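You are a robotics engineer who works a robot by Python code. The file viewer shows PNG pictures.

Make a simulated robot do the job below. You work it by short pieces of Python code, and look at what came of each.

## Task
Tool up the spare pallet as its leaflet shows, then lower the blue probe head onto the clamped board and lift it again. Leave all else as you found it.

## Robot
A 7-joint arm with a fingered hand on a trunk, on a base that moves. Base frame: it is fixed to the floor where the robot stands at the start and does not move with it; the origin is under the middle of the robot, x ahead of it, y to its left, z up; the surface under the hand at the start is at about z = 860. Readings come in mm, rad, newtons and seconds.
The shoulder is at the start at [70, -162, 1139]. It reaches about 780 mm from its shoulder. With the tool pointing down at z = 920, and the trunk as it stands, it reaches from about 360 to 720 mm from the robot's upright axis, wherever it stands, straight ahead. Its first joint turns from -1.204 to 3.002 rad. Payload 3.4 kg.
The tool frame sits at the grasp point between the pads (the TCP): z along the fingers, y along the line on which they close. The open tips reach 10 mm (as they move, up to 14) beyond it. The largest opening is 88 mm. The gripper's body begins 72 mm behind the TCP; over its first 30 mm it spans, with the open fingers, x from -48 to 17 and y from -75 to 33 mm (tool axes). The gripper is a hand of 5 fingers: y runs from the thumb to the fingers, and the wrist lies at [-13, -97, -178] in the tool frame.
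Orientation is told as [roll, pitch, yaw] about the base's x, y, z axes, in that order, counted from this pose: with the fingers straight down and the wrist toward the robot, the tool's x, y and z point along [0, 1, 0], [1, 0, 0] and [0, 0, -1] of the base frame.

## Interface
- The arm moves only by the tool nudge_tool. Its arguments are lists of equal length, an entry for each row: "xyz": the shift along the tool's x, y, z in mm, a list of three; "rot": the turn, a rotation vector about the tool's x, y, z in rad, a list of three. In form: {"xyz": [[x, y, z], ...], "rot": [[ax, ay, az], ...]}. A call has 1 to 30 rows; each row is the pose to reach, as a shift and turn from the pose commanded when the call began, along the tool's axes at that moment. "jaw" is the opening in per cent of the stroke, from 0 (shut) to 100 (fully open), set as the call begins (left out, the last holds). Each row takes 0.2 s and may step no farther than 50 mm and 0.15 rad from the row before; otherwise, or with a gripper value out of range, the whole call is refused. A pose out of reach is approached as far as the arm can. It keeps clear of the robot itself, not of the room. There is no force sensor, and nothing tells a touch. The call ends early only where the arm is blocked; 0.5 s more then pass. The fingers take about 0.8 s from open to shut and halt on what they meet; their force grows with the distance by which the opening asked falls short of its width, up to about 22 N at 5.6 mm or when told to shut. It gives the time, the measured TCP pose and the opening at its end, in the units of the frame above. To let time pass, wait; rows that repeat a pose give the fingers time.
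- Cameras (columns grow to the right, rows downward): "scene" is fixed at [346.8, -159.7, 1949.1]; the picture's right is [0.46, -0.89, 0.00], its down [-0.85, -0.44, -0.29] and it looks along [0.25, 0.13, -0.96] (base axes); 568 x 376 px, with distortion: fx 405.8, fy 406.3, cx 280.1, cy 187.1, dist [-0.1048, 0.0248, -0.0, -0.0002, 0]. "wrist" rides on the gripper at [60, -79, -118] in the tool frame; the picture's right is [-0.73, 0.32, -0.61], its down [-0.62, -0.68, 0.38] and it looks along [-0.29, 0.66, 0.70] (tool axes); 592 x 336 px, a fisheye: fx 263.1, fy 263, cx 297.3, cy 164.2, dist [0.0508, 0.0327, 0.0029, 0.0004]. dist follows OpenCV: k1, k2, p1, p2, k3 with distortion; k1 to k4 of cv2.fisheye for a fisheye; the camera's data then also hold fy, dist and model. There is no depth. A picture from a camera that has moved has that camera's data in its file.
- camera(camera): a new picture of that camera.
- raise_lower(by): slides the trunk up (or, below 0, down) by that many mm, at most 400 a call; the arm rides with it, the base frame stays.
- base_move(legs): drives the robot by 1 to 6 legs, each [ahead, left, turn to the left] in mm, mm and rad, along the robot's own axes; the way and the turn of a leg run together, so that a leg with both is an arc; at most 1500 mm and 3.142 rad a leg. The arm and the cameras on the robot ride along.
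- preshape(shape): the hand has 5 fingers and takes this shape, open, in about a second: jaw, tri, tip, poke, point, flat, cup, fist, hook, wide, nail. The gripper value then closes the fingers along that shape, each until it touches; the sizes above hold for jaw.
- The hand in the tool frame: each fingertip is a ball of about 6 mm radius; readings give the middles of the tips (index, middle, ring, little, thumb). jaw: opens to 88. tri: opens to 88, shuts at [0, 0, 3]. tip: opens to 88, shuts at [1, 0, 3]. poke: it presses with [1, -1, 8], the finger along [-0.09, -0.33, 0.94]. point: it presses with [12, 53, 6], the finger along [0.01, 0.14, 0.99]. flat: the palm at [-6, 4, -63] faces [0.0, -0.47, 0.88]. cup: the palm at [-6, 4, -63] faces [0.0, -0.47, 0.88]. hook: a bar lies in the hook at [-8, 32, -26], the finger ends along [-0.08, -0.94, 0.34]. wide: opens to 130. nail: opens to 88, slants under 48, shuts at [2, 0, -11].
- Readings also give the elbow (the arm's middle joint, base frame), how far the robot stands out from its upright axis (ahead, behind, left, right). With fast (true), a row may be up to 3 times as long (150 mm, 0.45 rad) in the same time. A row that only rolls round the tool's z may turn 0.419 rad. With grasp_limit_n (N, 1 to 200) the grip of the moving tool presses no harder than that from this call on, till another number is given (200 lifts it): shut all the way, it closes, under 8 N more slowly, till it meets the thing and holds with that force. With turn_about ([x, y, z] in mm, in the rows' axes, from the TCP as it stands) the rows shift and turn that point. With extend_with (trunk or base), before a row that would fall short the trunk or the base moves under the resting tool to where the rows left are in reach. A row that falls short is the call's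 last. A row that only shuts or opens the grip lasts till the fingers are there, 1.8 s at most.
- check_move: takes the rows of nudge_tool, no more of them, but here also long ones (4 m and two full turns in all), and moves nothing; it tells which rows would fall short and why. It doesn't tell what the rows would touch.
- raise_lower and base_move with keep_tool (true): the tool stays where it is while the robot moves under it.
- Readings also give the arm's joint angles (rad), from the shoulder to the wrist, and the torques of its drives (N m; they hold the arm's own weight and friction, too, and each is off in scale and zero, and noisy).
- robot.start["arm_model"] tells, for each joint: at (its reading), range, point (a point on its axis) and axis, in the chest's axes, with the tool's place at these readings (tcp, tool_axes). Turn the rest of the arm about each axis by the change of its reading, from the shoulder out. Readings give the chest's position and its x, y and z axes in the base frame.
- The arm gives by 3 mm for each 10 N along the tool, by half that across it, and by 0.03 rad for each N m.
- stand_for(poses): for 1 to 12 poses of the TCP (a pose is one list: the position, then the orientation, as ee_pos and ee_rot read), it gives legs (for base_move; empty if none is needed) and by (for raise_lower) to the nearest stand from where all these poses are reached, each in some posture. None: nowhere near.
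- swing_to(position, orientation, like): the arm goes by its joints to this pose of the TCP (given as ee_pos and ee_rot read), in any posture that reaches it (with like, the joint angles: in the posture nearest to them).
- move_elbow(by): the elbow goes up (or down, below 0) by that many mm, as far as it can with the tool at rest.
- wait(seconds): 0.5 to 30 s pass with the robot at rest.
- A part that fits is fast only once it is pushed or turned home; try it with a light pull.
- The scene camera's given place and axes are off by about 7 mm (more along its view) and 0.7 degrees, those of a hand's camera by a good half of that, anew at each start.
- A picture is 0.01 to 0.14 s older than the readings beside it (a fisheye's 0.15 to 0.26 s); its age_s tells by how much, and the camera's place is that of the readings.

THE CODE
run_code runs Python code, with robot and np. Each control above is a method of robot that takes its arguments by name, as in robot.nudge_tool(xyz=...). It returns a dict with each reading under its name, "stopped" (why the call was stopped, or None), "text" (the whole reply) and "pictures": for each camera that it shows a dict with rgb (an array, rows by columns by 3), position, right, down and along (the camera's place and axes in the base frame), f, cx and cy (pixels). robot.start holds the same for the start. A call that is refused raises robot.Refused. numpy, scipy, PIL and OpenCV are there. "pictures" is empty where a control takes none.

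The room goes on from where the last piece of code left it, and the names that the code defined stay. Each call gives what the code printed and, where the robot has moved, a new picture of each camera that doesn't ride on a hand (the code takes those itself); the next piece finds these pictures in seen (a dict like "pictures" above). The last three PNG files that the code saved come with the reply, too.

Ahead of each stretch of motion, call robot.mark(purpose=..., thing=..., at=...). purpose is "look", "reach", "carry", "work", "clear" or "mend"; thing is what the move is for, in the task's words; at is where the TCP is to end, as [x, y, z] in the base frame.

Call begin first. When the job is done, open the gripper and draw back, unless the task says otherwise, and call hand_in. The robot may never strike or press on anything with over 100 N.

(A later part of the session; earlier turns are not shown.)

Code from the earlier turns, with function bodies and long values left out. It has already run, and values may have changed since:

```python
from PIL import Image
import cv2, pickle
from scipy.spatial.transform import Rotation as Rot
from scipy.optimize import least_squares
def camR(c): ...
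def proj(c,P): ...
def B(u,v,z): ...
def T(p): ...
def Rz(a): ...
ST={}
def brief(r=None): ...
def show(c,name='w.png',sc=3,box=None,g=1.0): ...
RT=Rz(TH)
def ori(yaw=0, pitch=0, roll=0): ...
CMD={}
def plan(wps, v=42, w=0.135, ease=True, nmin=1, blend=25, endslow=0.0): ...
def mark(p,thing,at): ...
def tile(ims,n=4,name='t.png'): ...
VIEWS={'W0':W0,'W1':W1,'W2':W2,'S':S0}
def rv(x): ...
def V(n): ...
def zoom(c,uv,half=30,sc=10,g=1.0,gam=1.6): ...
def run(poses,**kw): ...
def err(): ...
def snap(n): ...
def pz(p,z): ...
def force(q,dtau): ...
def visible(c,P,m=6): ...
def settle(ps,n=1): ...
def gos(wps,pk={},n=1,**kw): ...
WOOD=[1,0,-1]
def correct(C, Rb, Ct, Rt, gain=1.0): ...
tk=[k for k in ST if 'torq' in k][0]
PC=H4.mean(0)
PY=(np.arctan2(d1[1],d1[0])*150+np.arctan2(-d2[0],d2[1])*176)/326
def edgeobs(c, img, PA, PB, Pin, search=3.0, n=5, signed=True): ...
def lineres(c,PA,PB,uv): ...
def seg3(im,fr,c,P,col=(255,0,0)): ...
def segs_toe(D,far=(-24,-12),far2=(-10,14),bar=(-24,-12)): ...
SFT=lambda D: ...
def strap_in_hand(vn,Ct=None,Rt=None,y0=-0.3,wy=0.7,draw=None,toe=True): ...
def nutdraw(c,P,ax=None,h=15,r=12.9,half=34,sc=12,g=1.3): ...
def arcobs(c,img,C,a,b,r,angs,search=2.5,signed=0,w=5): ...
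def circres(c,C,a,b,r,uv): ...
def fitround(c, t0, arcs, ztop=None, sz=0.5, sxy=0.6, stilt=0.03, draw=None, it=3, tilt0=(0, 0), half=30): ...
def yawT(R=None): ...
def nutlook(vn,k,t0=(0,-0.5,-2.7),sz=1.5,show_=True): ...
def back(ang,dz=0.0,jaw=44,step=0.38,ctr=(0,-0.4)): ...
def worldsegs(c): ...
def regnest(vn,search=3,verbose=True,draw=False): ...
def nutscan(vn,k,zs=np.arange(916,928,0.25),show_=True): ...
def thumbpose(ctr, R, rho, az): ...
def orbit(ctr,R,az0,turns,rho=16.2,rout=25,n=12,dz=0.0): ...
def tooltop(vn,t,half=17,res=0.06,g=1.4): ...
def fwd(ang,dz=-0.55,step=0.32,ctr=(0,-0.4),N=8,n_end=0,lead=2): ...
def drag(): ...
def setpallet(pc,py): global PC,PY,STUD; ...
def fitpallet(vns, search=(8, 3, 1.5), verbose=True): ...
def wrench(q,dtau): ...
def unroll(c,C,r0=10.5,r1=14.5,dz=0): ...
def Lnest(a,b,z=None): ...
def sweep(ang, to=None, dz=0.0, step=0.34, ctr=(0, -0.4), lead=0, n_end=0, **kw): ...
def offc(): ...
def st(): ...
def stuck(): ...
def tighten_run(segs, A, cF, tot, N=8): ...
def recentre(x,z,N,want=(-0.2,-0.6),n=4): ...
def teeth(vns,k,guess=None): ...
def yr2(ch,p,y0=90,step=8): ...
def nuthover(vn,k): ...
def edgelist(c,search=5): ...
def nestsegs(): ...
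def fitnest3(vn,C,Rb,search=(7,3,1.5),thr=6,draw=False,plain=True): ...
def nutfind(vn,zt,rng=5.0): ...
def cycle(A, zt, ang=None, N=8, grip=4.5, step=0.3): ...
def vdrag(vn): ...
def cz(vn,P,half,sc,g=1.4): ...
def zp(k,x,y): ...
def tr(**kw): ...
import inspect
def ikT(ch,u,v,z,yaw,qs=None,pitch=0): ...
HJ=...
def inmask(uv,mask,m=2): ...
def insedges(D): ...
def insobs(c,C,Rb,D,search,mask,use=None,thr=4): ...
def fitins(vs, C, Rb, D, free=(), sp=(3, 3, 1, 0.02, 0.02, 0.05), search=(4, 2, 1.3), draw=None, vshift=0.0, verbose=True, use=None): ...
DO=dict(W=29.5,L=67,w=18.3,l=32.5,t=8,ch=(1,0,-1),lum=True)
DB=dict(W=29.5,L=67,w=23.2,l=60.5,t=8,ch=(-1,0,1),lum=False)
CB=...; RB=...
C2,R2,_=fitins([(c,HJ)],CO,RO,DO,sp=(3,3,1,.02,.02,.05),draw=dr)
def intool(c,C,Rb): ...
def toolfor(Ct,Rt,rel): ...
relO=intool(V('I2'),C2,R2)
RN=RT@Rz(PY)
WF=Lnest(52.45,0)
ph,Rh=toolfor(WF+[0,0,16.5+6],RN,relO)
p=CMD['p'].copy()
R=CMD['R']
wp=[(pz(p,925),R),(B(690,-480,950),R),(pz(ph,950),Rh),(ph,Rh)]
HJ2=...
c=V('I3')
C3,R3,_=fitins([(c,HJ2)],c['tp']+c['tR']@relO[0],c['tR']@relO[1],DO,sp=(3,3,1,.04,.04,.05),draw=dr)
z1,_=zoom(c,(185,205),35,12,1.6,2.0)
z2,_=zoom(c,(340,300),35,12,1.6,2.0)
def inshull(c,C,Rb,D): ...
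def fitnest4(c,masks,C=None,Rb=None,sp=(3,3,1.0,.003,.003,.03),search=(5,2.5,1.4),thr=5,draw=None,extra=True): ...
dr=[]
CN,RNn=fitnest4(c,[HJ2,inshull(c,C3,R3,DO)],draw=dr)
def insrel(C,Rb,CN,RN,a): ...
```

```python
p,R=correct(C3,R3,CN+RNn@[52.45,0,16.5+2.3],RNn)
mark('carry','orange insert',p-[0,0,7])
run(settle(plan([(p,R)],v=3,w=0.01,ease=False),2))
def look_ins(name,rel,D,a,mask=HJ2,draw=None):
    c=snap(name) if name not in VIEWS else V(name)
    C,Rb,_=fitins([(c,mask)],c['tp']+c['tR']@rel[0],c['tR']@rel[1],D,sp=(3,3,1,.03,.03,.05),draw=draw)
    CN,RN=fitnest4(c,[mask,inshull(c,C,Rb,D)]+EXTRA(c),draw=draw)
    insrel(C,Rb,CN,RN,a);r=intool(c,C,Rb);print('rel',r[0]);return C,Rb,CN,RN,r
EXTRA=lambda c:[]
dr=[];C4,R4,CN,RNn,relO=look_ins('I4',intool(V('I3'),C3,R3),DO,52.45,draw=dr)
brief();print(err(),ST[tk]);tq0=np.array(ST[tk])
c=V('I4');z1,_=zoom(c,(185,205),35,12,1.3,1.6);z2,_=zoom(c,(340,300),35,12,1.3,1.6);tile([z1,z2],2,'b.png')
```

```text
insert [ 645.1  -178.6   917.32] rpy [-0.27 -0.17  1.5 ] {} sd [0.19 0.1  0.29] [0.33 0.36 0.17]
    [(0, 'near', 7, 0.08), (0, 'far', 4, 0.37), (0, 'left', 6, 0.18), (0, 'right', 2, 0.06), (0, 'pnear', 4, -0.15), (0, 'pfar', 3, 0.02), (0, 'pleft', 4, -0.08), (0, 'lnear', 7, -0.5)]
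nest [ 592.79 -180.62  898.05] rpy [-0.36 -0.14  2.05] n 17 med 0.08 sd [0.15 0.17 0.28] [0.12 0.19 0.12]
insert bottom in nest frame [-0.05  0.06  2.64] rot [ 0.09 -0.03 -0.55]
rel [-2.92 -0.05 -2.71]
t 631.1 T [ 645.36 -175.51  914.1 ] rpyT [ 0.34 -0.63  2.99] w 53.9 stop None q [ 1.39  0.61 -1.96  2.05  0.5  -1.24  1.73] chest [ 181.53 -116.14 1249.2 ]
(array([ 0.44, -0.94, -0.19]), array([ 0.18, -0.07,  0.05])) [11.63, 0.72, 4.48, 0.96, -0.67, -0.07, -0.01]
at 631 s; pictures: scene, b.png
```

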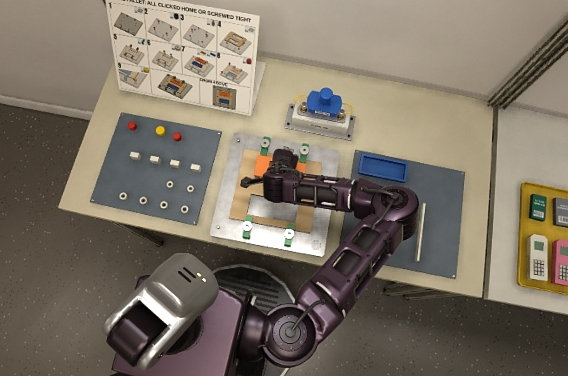

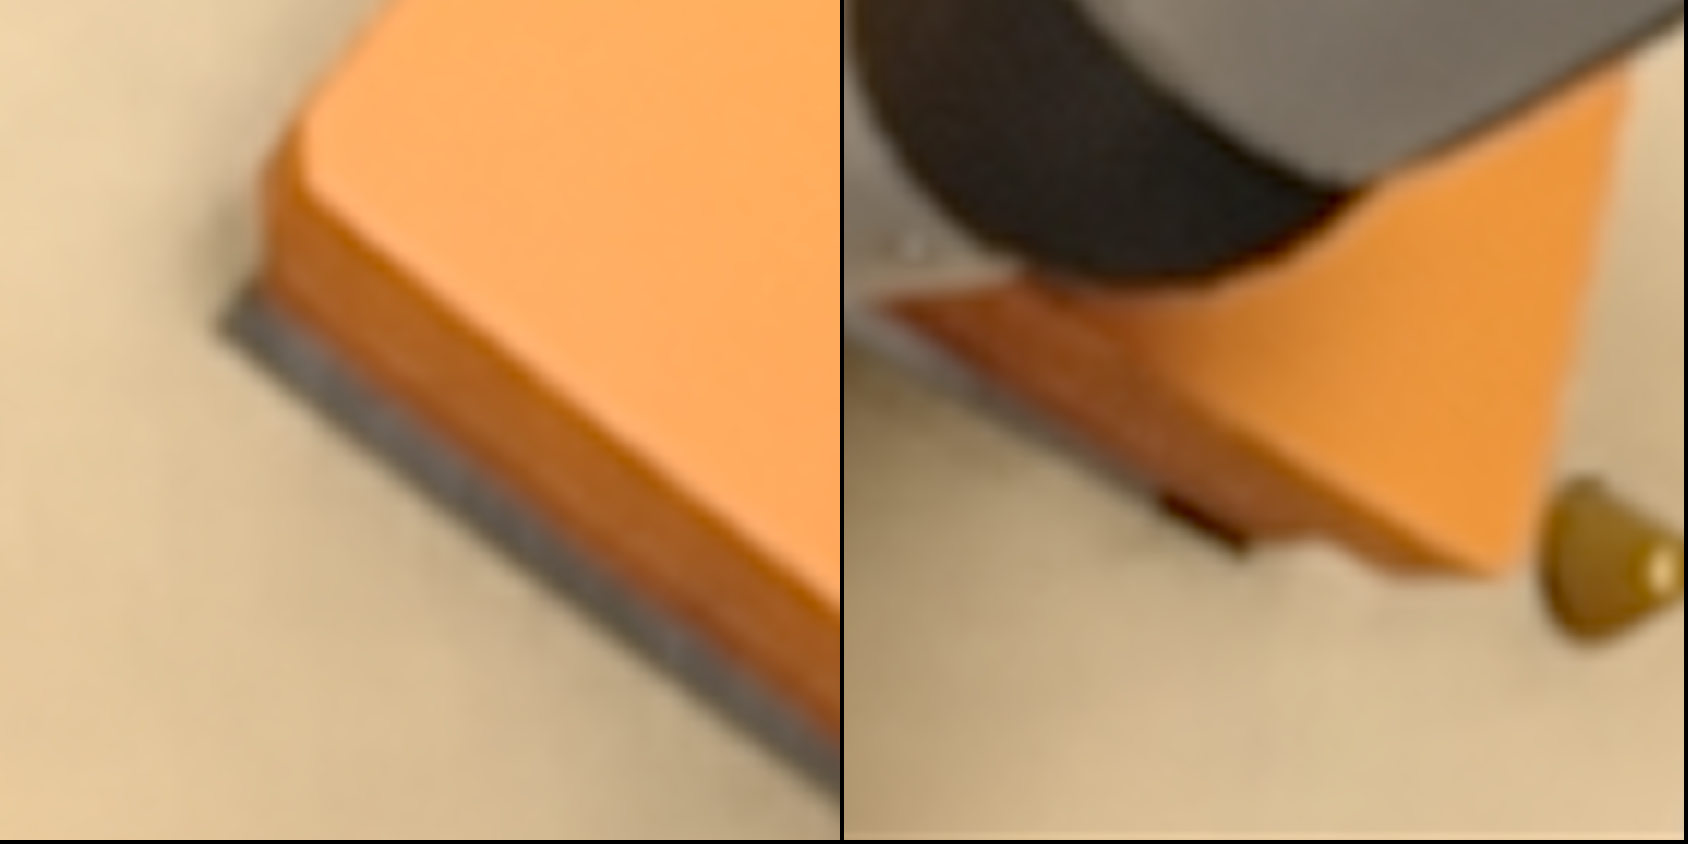

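```python
p,R=correct(C4,R4,C4,rv([0,0,np.radians(0.42)])@R4)
ps=[(p-[0,0,0.6],R),(p-[0,0,2.2],R),(p-[0,0,4.2],R),(p-[0,0,6.2],R),(p-[0,0,7.6],R)]
run(settle(ps,1))
dr=[];C5,R5,CN,RNn,rel5=look_ins('I5',relO,DO,52.45,draw=dr)
brief();print(err(),force(ST['joint angles'],np.array(ST[tk])-tq0))
c=V('I5');z1,_=zoom(c,(185,205),35,12,1.3,1.6);z2,_=zoom(c,(340,300),35,12,1.3,1.6);tile([z1,z2],2,'b.png')
```

```text
insert [ 645.9  -178.83  908.53] rpy [ 0.24 -0.49  2.03] {} sd [0.22 0.1  0.31] [0.34 0.39 0.17]
    [(0, 'near', 7, 0.1), (0, 'far', 4, 0.47), (0, 'left', 6, -0.02), (0, 'right', 2, 0.15), (0, 'pnear', 4, -0.16), (0, 'pfar', 3, -0.02), (0, 'pleft', 4, -0.01)]
nest [ 593.59 -181.21  896.18] rpy [-0.3  -0.11  2.11] n 17 med 0.13 sd [0.15 0.18 0.28] [0.11 0.18 0.12]
insert bottom in nest frame [ 0.04  0.55 -4.24] rot [ 0.55 -0.38 -0.08]
rel [-2.79 -0.06 -2.46]
t 632.4 T [ 646.61 -176.26  905.8 ] rpyT [ 0.29 -0.69  3.45] w 50.1 stop None q [ 1.38  0.61 -1.96  2.04  0.48 -1.23  1.73] chest [ 179.48 -117.97 1248.5 ]
(array([ 1.72, -1.68, -0.89]), array([ 0.13, -0.13,  0.09])) [-0.67 -1.49  3.18]
at 632 s; pictures: scene, b.png
```

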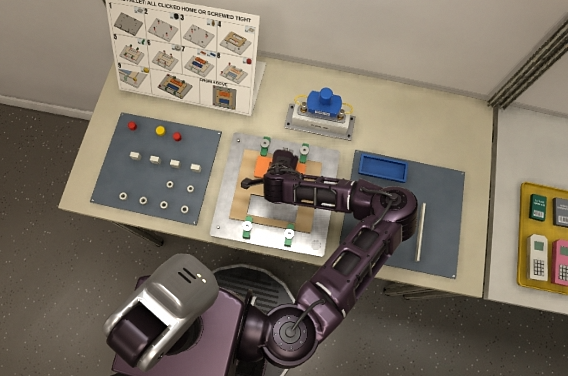

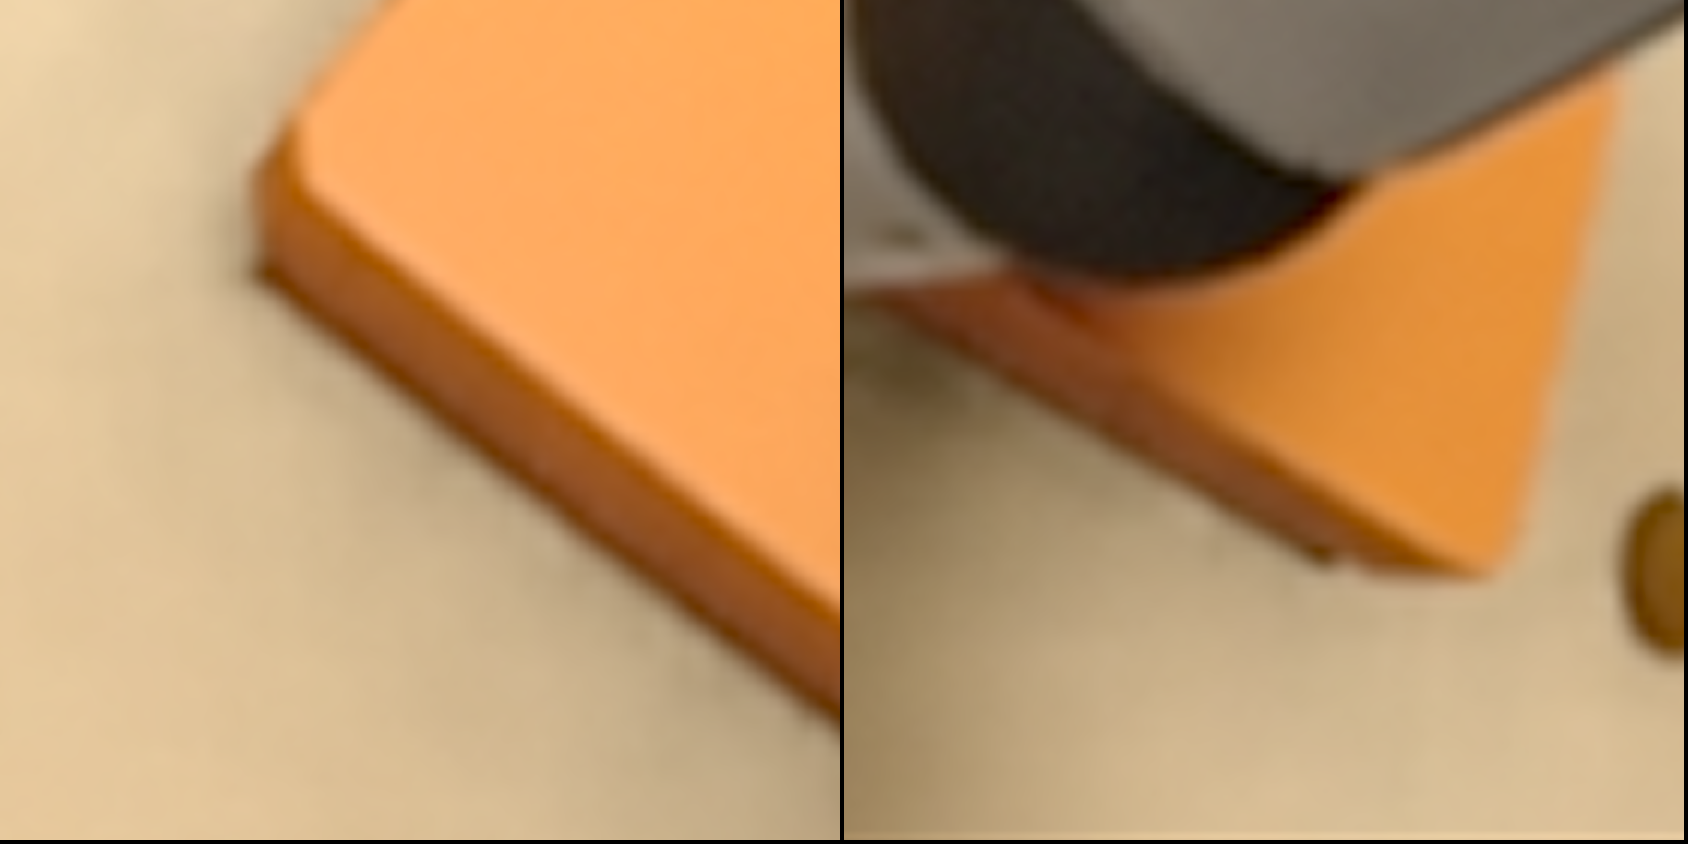

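```python
p,R=CMD['p'].copy(),CMD['R'].copy()
mark('work','orange insert',pz(p,920))
run([(p+[0,0,0.7],R),(p+[0,0,2],R),(pz(p,915),R),(pz(p,921),R),(pz(p,921),R),(pz(p,921),R)],jaw=76,grasp_limit_n=20)
def look_seat(name,D,a,mask=HJ,draw=None,h=8):
    c=snap(name) if name not in VIEWS else V(name)
    RN=RT@Rz(PY);C=Lnest(a,0)+[0,0,h]
    CN,RN=fitnest4(c,[mask,inshull(c,C,RN,D)]+EXTRA(c),draw=draw)
    C,Rb,_=fitins([(c,mask)],CN+RN@[a,0,h],RN,D,sp=(.5,.5,4,.04,.04,.006),search=(6,2.5,1.3),draw=draw,use=('near','far','left','right','pnear','pfar','pleft','pright'))
    print('top over nest',RN.T@(C-CN)-[a,0,0],'rot',np.degrees(Rot.from_matrix(RN.T@Rb).as_euler('xyz')));return C,Rb,CN,RN
dr=[];o=look_seat('I6',DO,52.45,draw=dr);brief()
show(V('I6'),'a.png',3)
c=V('I6');z1,_=zoom(c,proj(c,Lnest(24,65))[0],25,16,1.3,1.6);z2,_=zoom(c,proj(c,Lnest(24,-65))[0],25,16,1.3,1.6);tile([z1,z2],2,'b.png')
```

```text
nest [ 592.99 -179.88  897.39] rpy [-0.28 -0.14  2.06] n 20 med 0.14 sd [0.12 0.11 0.26] [0.11 0.18 0.09]
insert [ 644.73 -177.67  905.22] rpy [-0.32 -0.09  2.05] {} sd [0.24 0.11 0.4 ] [0.36 0.38 0.18]
    [(0, 'near', 7, 0.06), (0, 'far', 8, 0.16), (0, 'left', 6, -0.0), (0, 'right', 2, 0.45), (0, 'pnear', 5, -0.02), (0, 'pfar', 7, -0.16), (0, 'pleft', 4, -0.03)]
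top over nest [-0.65  0.32  7.71] rot [-0.04  0.04 -0.01]
t 634.4 T [ 644.32 -175.54  921.2 ] rpyT [ 0.29 -0.63  3.45] w 68.6 stop None q [ 1.4   0.62 -1.94  2.07  0.51 -1.25  1.71] chest [ 180.04 -117.81 1248.4 ]
at 634 s; pictures: scene, a.png, b.png
```

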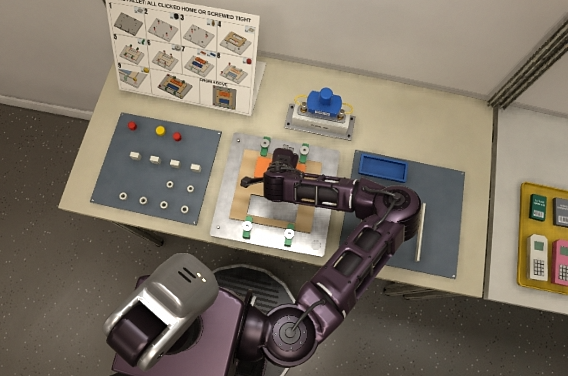

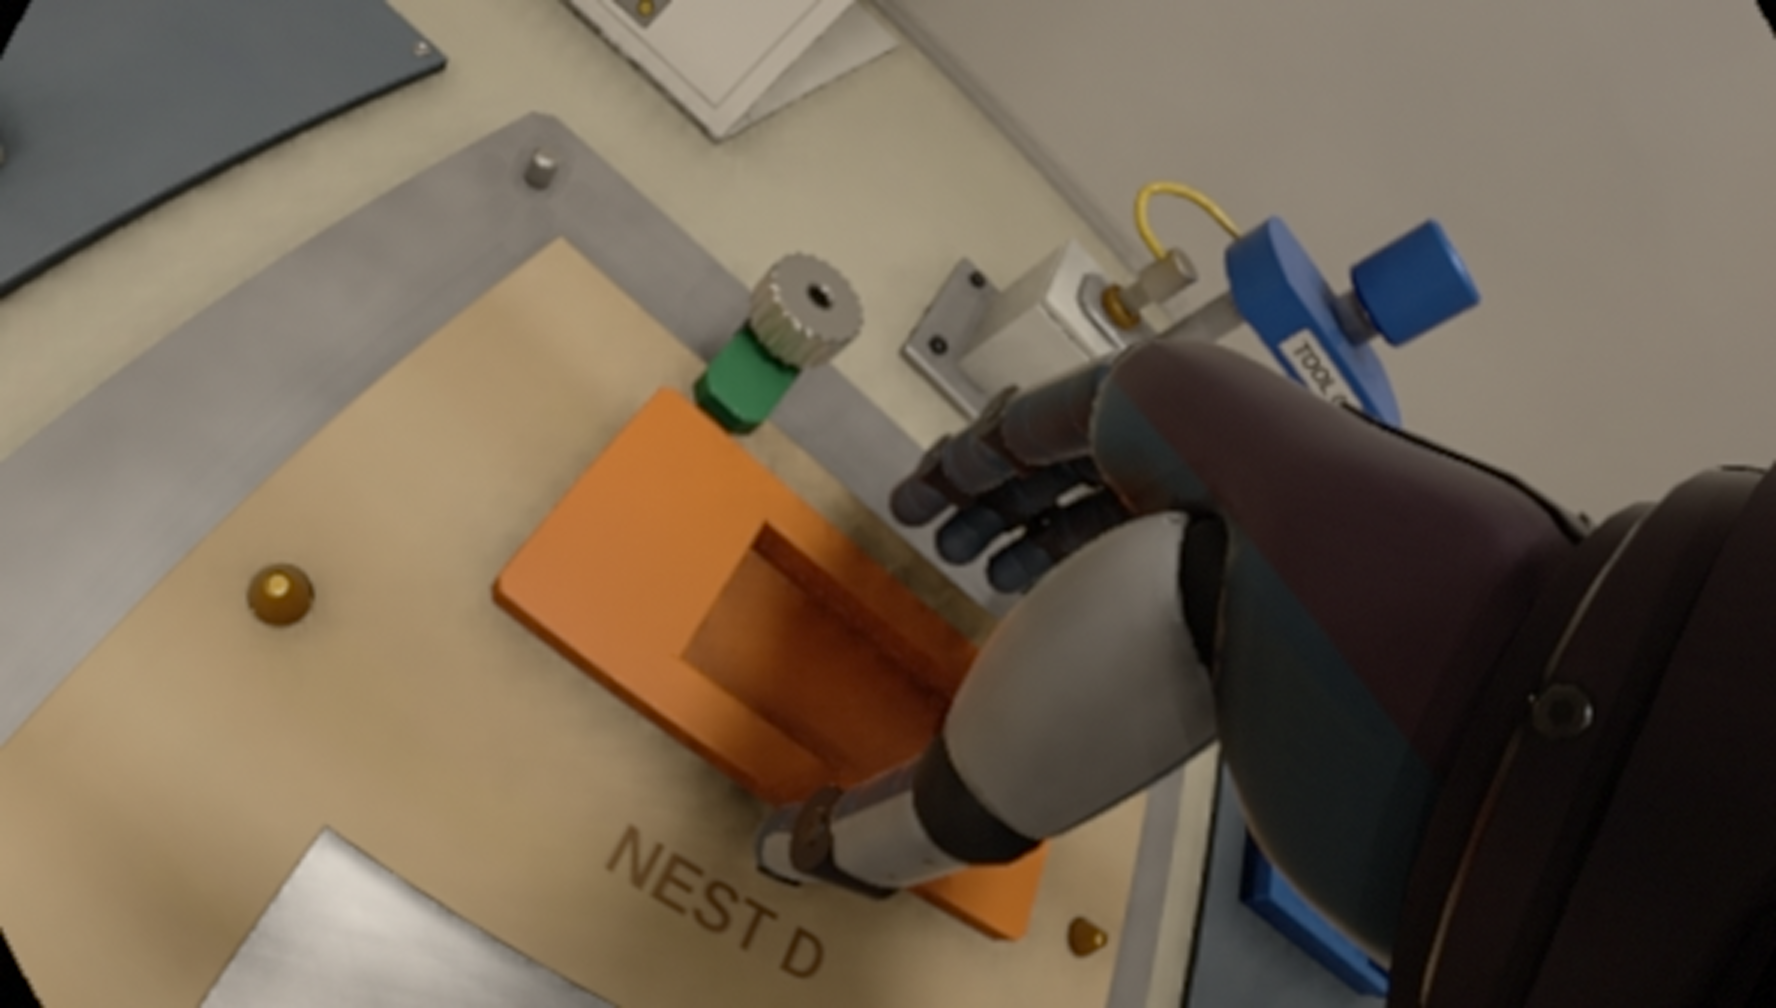

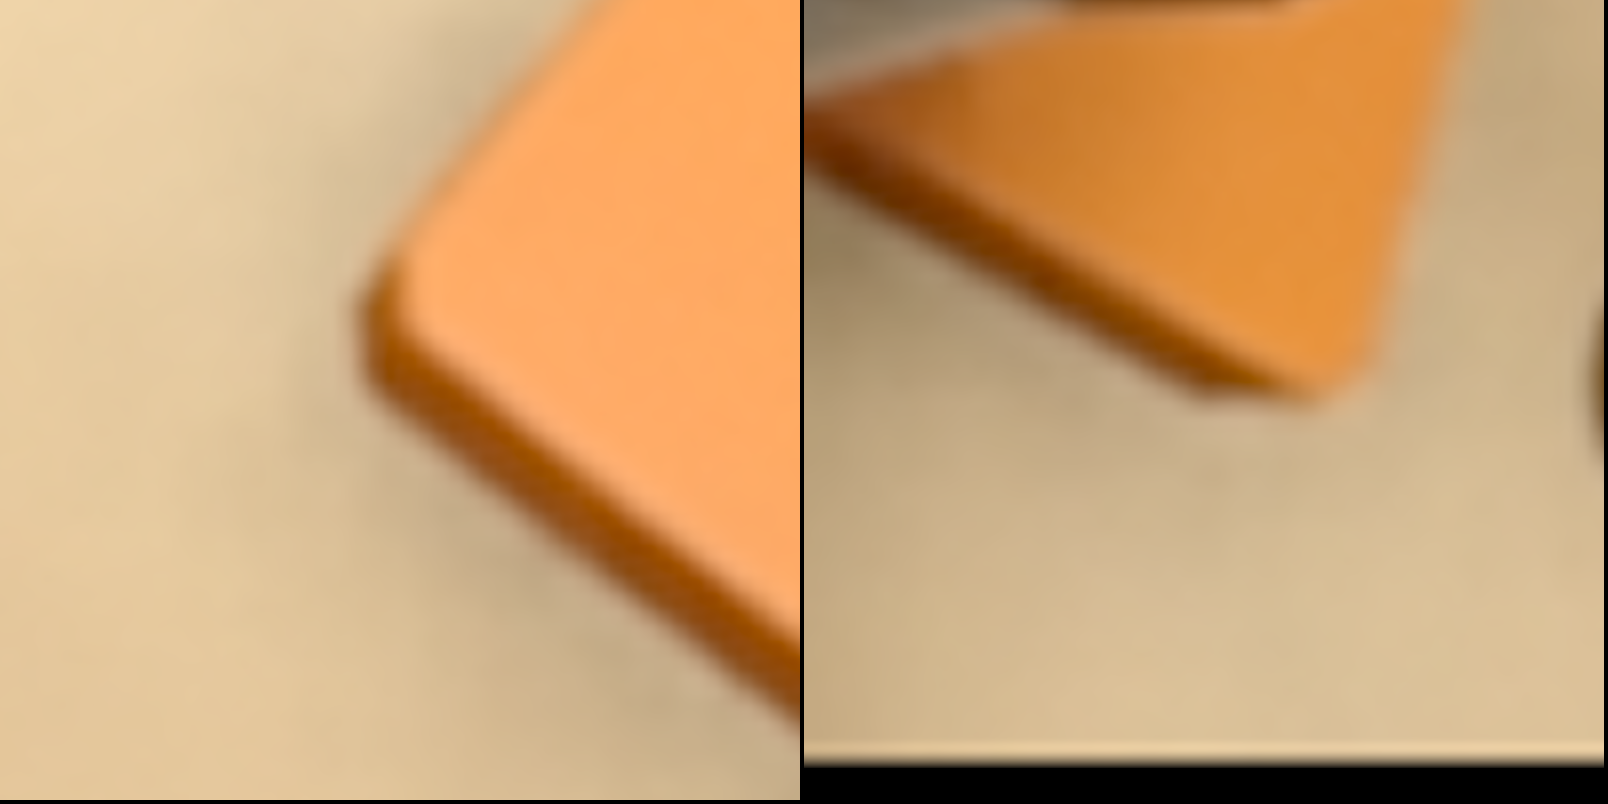

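```python
C6=o[0];R=ori(2.05);p=C6+RT@Rz(PY)@[-0.3,3.5,0];
mark('work','orange insert',pz(p,906))
run([(pz(p,920),R),(pz(p,919),R),(pz(p,917.5),R)],jaw=41)
tq0=np.array(ST[tk]);print(T(ST['ee_pos']),ST['width'],ST['fingertips'])
run(settle([(pz(p,z),R) for z in(914,911,908,905.5,903.5)],1))
print(T(ST['ee_pos']),err(),ST['width'],ST['fingertips'],force(ST['joint angles'],np.array(ST[tk])-tq0))
dr=[];o2=look_seat('I7',DO,52.45,mask=HJ2,draw=dr)
show(V('I7'),'a.png',3)
```

```text
[ 645.2  -174.95  916.5 ] 33.6 [[4.5, 21.8, 3.2], [-8.8, 22.0, 3.4], [-23.0, 23.5, 0.7], [-36.0, 26.1, -9.8], [0.8, -21.0, 2.1]]
[ 644.47 -175.38  915.8 ] (array([ 0.17, -1.2 , 12.3 ]), array([ 0.46, -0.04,  0.02])) 37.0 [[5.1, 24.3, 3.9], [-8.4, 23.7, 3.4], [-23.0, 23.5, 0.7], [-36.0, 26.1, -9.8], [-0.7, -24.9, 2.4]] [-0.45 -0.55 23.52]
nest [ 592.68 -181.14  898.12] rpy [-0.29 -0.12  2.11] n 16 med 0.09 sd [0.15 0.16 0.27] [0.12 0.18 0.11]
insert [ 644.39 -178.81  905.91] rpy [-0.51 -0.31  2.05] {} sd [0.22 0.11 0.37] [0.37 0.45 0.16]
    [(0, 'near', 7, -0.01), (0, 'far', 5, 0.11), (0, 'left', 6, -0.04), (0, 'right', 2, 0.26), (0, 'pnear', 3, -0.1), (0, 'pfar', 3, -0.09), (0, 'pleft', 4, -0.02)]
top over nest [-0.68  0.38  7.69] rot [-0.23 -0.19 -0.07]
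at 637 s; pictures: scene, a.png
```

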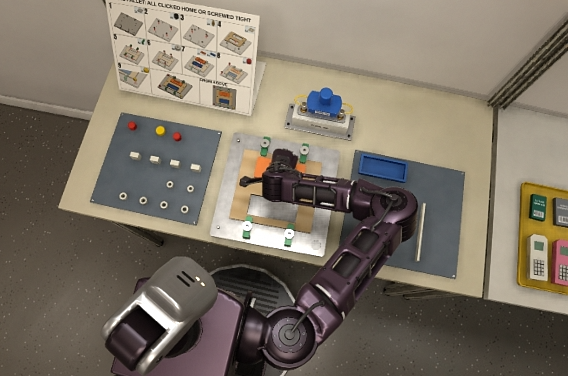

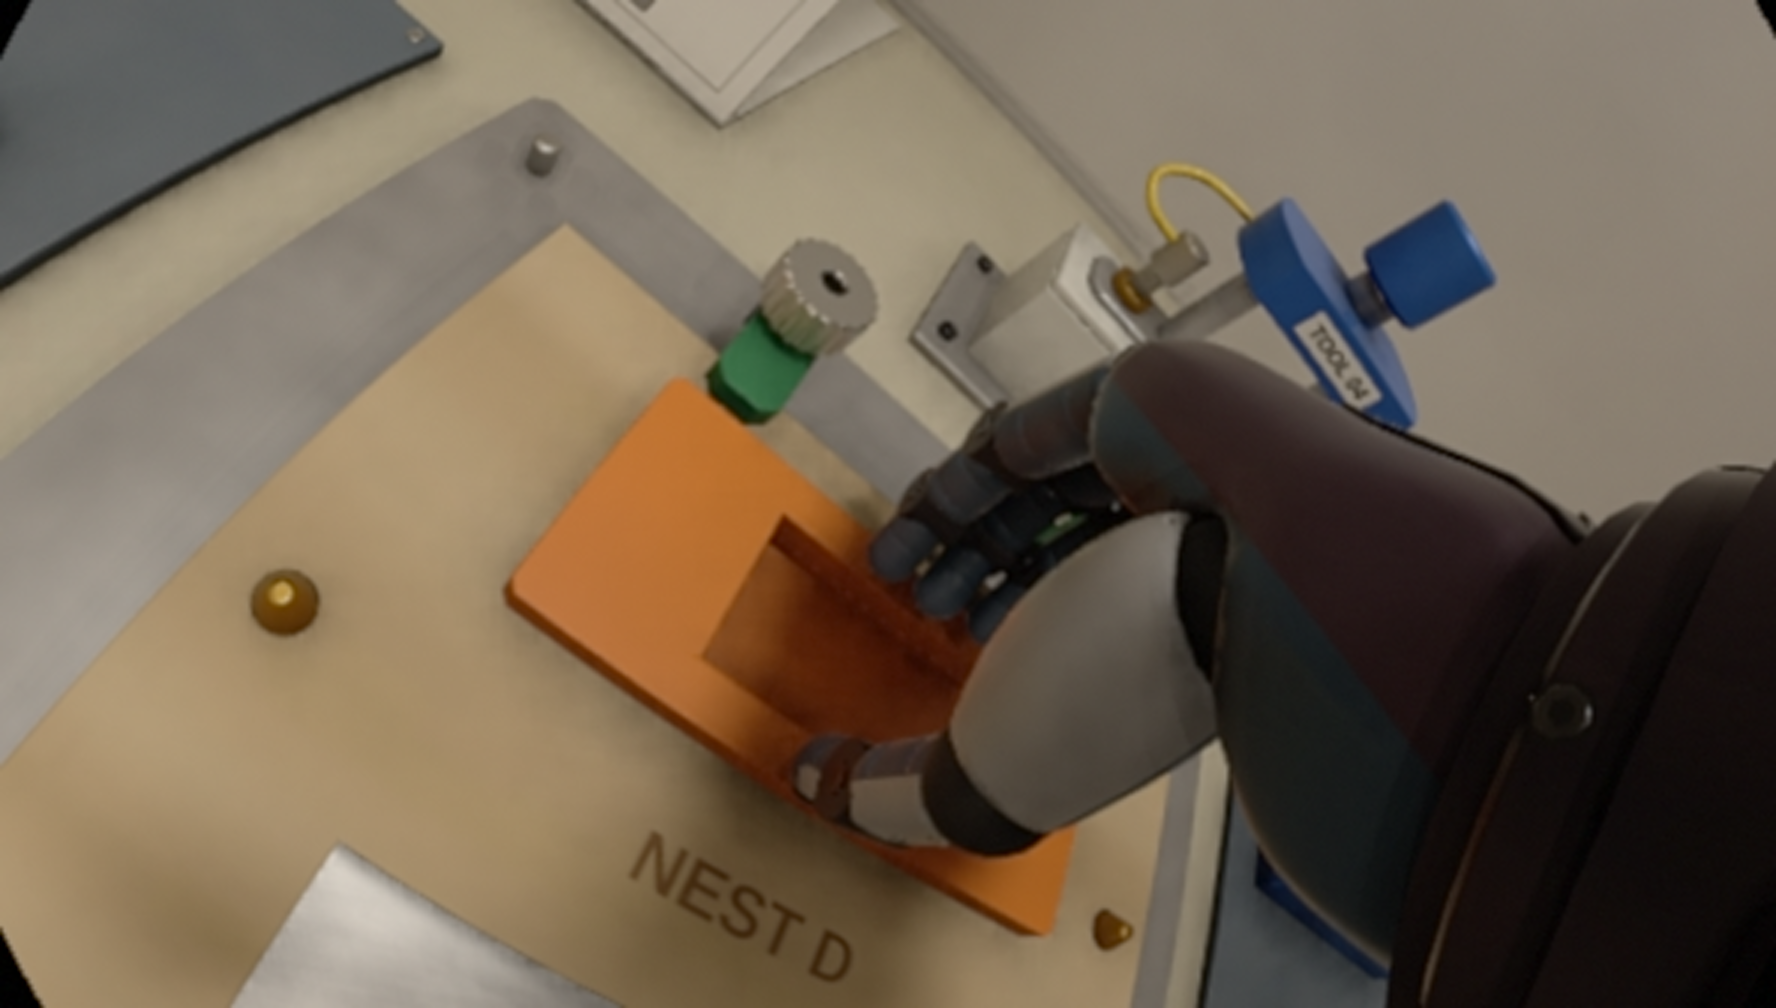

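```python
def inswire(z,fr,c,C,Rb,D,tf,col=(0,0,255),H=16.5,ins=2.15):
    W,L=D['W'],D['L'];k=2
    P=[(W-k,L),(W,L-k),(W,-L+k),(W-k,-L),(-W+k,-L),(-W,-L+k),(-W,L-k),(-W+k,L),(W-k,L)]
    for zz in(0,-tf): seg3(z,fr,c,[C+Rb@[a,b,zz] for a,b in P],col)
    if H:
        w,l=W-ins,L-ins;seg3(z,fr,c,[C+Rb@[a,b,-H] for a,b in[(w,l),(w,-l),(-w,-l),(-w,l),(w,l)]],(0,255,0))
ims=[]
for n,C,Rb in[('I4',C4,R4),('I3',C3,R3),('I6',o[0],o[1]),('I7',o2[0],o2[1])]:
    c=V(n);z,fr=zoom(c,proj(c,C+Rb@[-29,-62,-6])[0],20,20,1.2,1.6);ims.append(z.copy());inswire(z,fr,c,C,Rb,DO,6,H=16.5 if n<'I5' else 0);ims.append(z)
tile(ims[:4],2,'a.png');tile(ims[4:],2,'b.png')
for n,oo,m in[('I6',o,HJ),('I7',o2,HJ2)]:
    D=dict(DO);D['t']=6.5
    fitins([(V(n),m)],oo[0],oo[1],D,free=('t',),sp=(.05,.05,.05,.001,.001,.001))
c=V('U2a');z,fr=zoom(c,(290,88),28,14,1.7,2.2);z2=z.copy();inswire(z,fr,c,CB,RB,DB,6,(255,0,0));tile([z2,z],2,'c.png')
```

```text
insert [ 644.73 -177.66  905.22] rpy [-0.32 -0.09  2.05] {'t': np.float64(0.28)} sd [0.04 0.04 0.05] [0.06 0.06 0.05]
    [(0, 'near', 7, 0.08), (0, 'far', 8, 0.2), (0, 'left', 6, 0.05), (0, 'right', 2, 0.56), (0, 'pnear', 5, -0.01), (0, 'pfar', 7, -0.21), (0, 'pleft', 4, -0.05), (0, 'lnear', 7, 0.04)]
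insert [ 644.39 -178.81  905.92] rpy [-0.51 -0.31  2.05] {'t': np.float64(0.4)} sd [0.04 0.04 0.05] [0.06 0.06 0.05]
    [(0, 'near', 7, 0.0), (0, 'far', 5, 0.2), (0, 'left', 6, -0.0), (0, 'right', 2, 0.28), (0, 'pnear', 3, -0.1), (0, 'pfar', 3, -0.1), (0, 'pleft', 4, -0.0), (0, 'lnear', 7, 0.04)]
at 637 s; pictures: a.png, b.png, c.png
```

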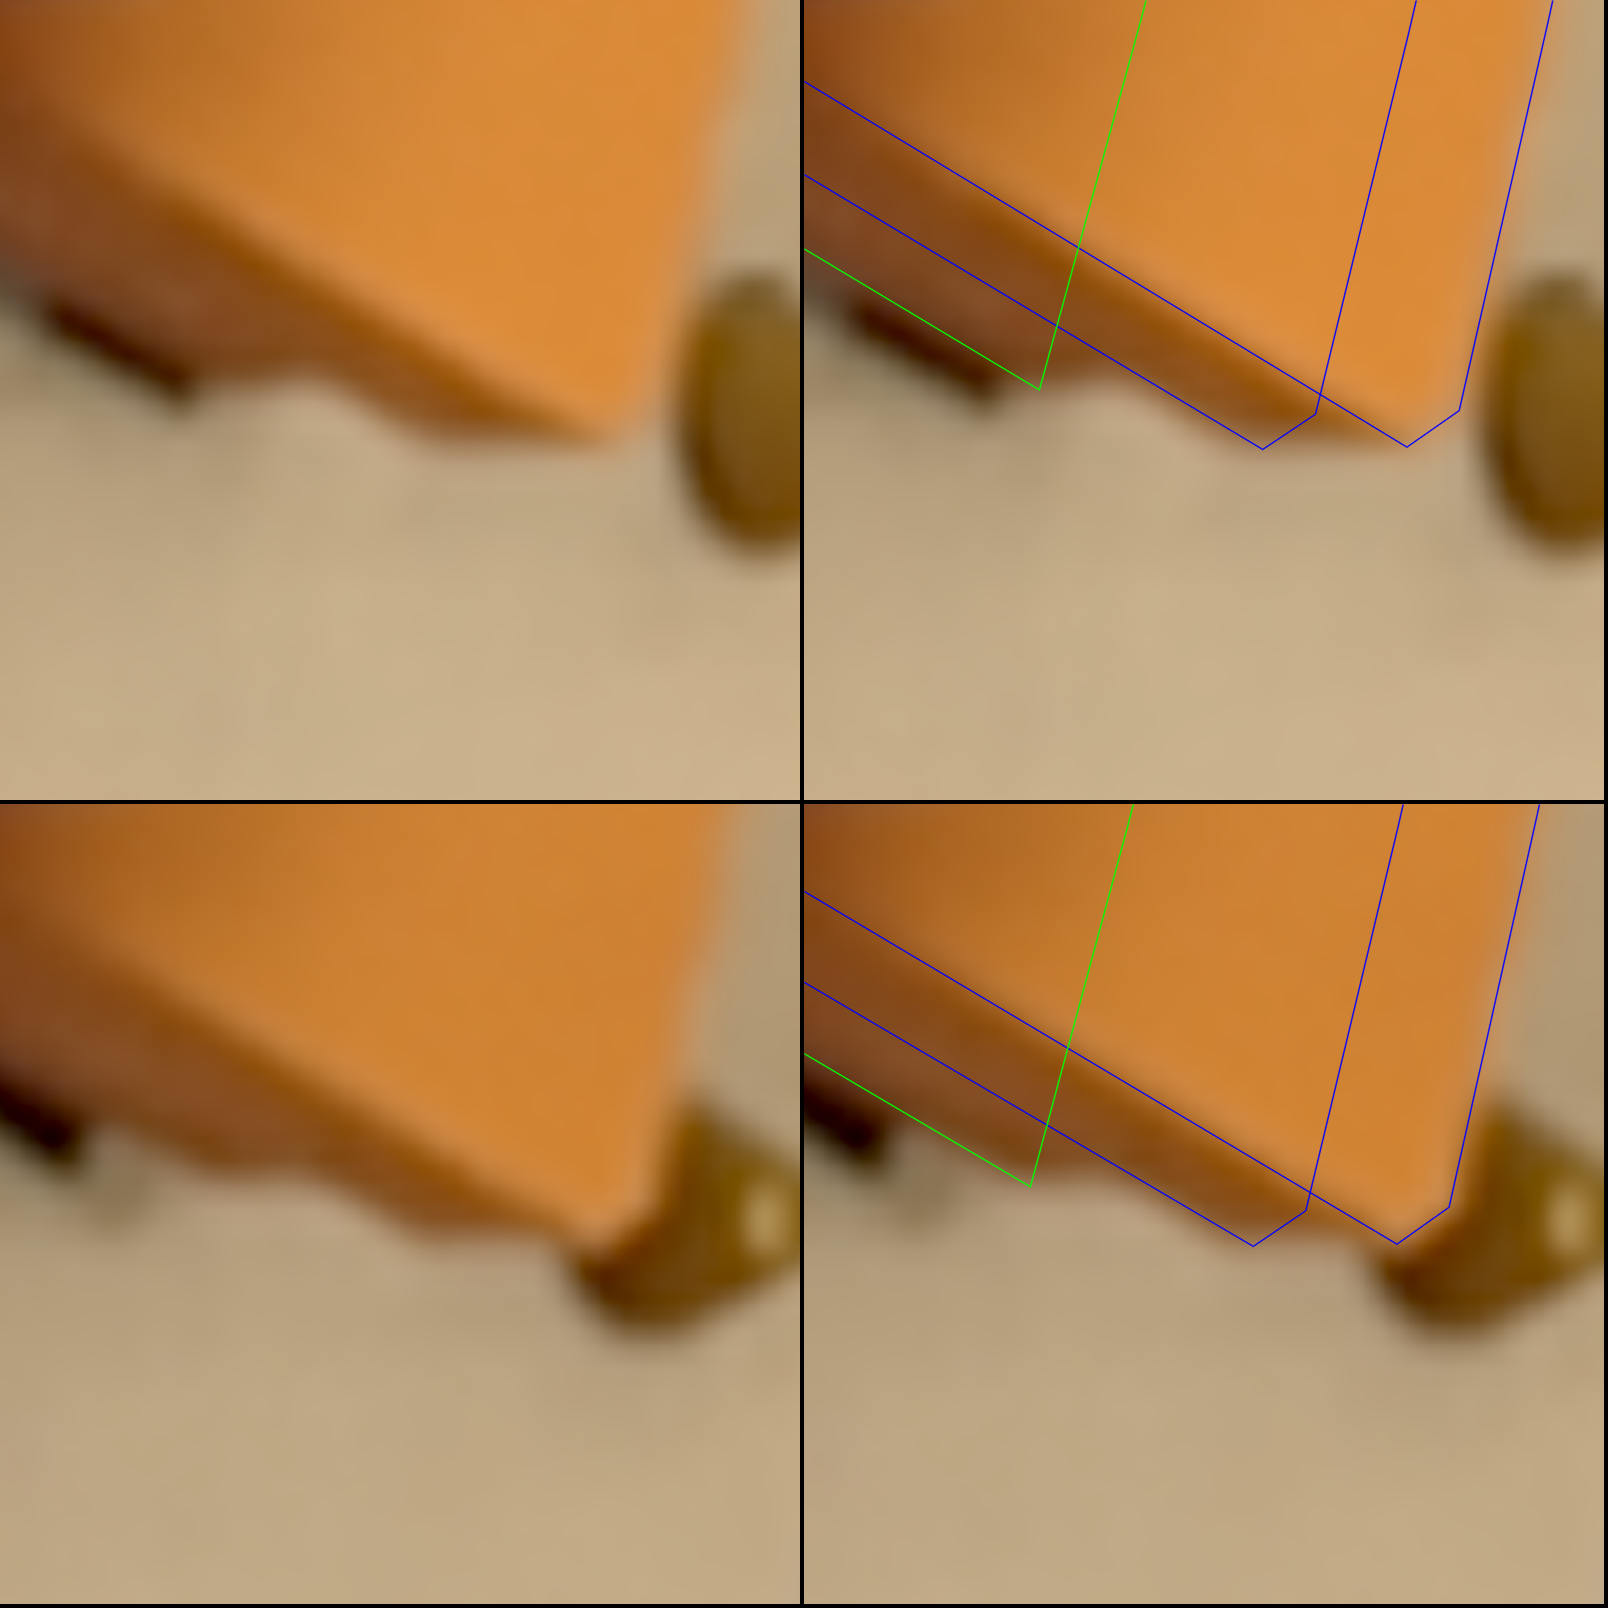

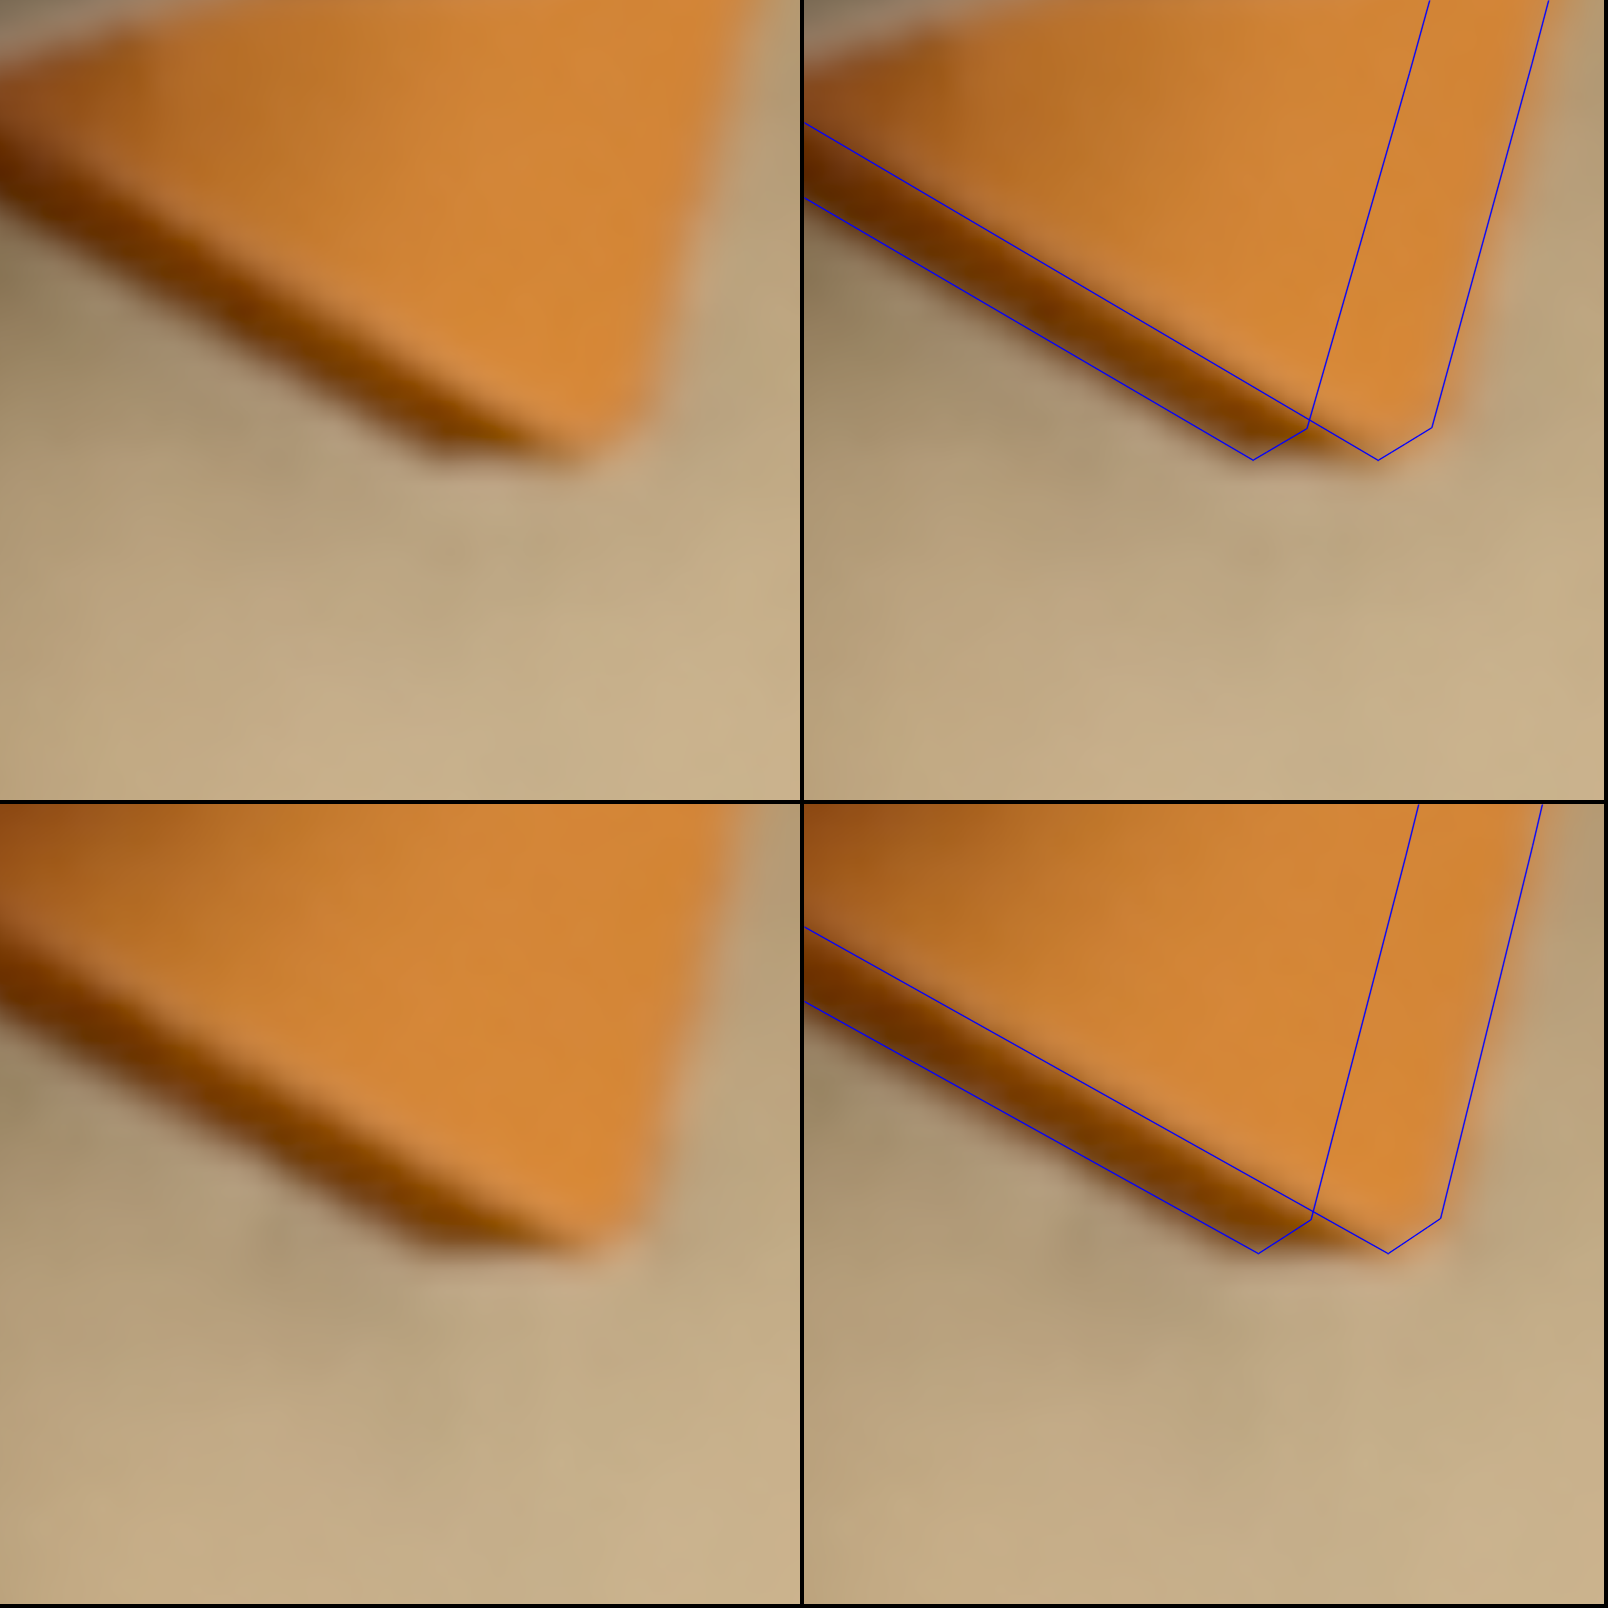

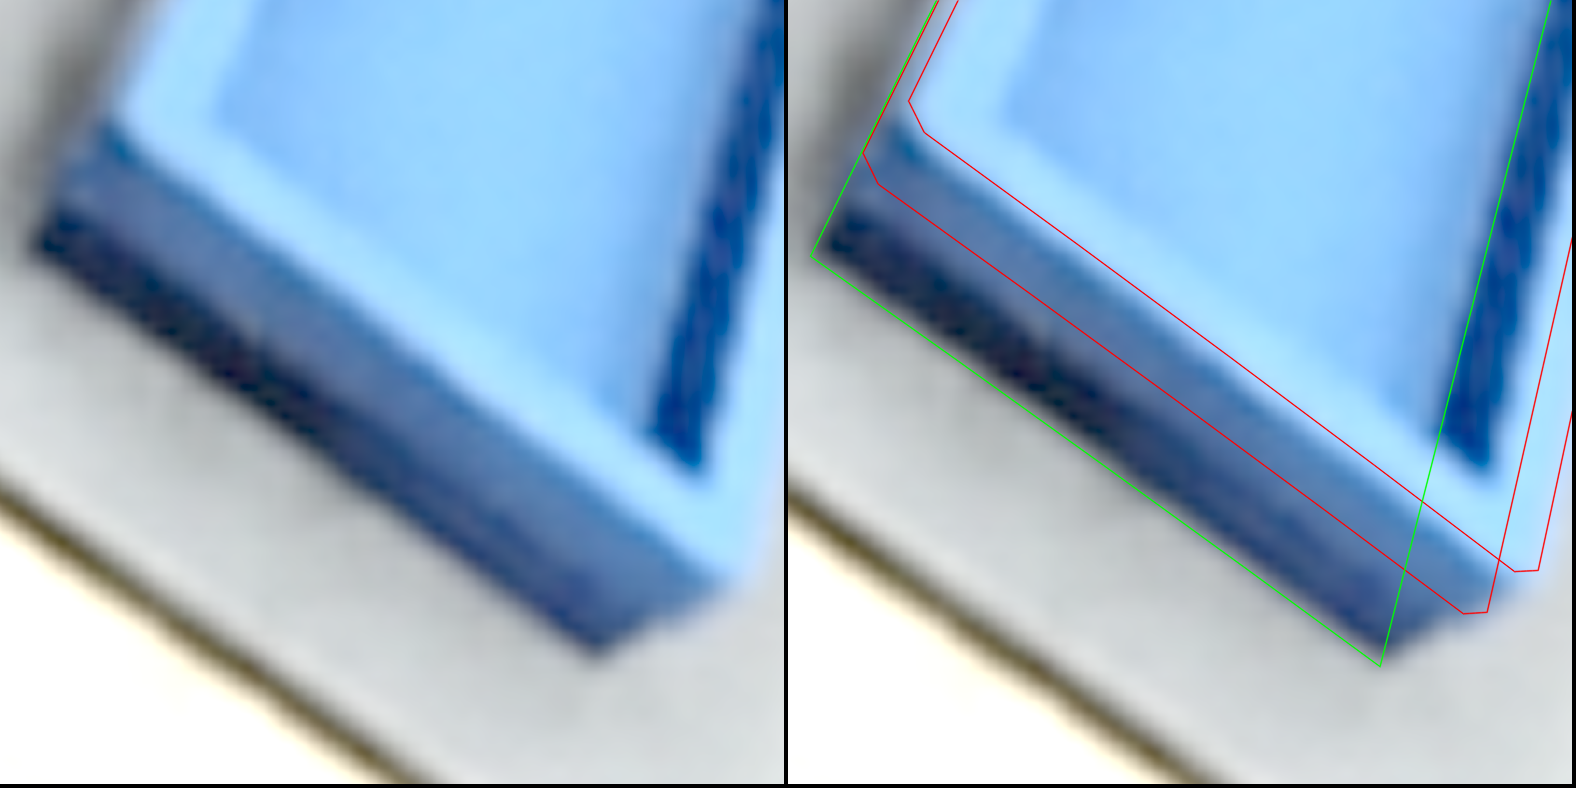

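```python
setpallet(T(o2[2])[:2]-Rz(PY)[:2,:2]@[0,-0.7],np.radians(2.07));print(PC)
p,R=CMD['p'].copy(),CMD['R'].copy()
CB,RB,_=fitins([(V('I1'),HJ)],CB,RB,DB,sp=(3,3,.3,.002,.002,.05))
ob=T(CB);tg=B(ob[0]-0.5,ob[1]+4.0,882.0);Rg=ori(1.0)
mark('reach','blue insert',tg)
run([(pz(p,912),R),(pz(p,922),R)])
wp=[(pz(p,950),R),(B(700,-400,950),Rg),(pz(tg,925),Rg),(tg,Rg)]
gos(wp,pk=dict(v=40,endslow=2.5),n=1,jaw=86)
brief();print(err(),ST['fingertips'])
```

```text
[ 592.66 -180.44]
insert [ 726.67 -459.14  881.84] rpy [-0.05  0.02  0.93] {} sd [0.13 0.09 0.21] [0.1 0.1 0.1]
    [(0, 'near', 11, 0.16), (0, 'far', 10, 0.07), (0, 'left', 2, 0.15), (0, 'right', 6, -0.09), (0, 'pnear', 8, -0.34), (0, 'pfar', 7, -0.01), (0, 'pleft', 3, 0.01), (0, 'pright', 4, 0.19), (0, 'lnear', 11, -0.01)]
t 641.0 T [ 725.44 -456.2   882.8 ] rpyT [ 0.06 -0.06  0.87] w 75.5 stop None q [ 1.44  1.04 -2.07  1.47  0.92 -0.43  0.95] chest [ 182.25 -117.68 1247.8 ]
(array([-0.72, -1.07,  0.8 ]), array([ 0.06, -0.06, -0.13])) [[5.2, 42.8, 3.3], [-8.8, 45.0, 2.9], [-23.5, 43.7, -0.1], [-36.1, 44.5, -13.6], [0.5, -45.2, 3.1]]
at 641 s; pictures: scene
```

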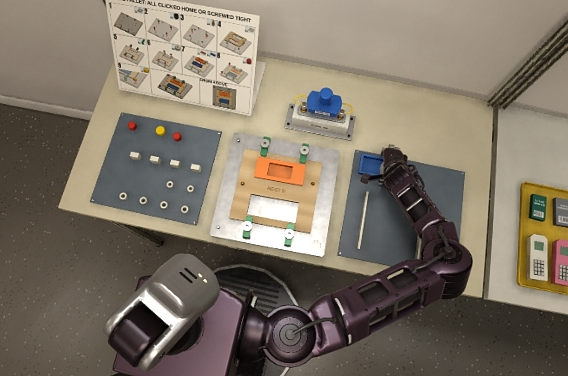

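```python
c=snap('J1');dr=[]
C1,R1,_=fitins([(c,HJ)],CB,RB,DB,sp=(3,3,1.5,.01,.01,.05),draw=dr);print(intool(c,C1,R1)[0])
tile([dr[0][0]],1)
```

```text
insert [ 726.68 -458.86  881.85] rpy [-0.35 -0.12  0.93] {} sd [0.2  0.07 0.32] [0.31 0.32 0.16]
    [(0, 'near', 7, 0.13), (0, 'far', 7, -0.02), (0, 'left', 6, -0.1), (0, 'right', 2, 0.13), (0, 'pnear', 4, -0.28), (0, 'pfar', 4, -0.01), (0, 'pleft', 4, 0.01), (0, 'lnear', 6, 0.1)]
[-2.09  0.96  0.93]
at 641 s; pictures: t.png
```

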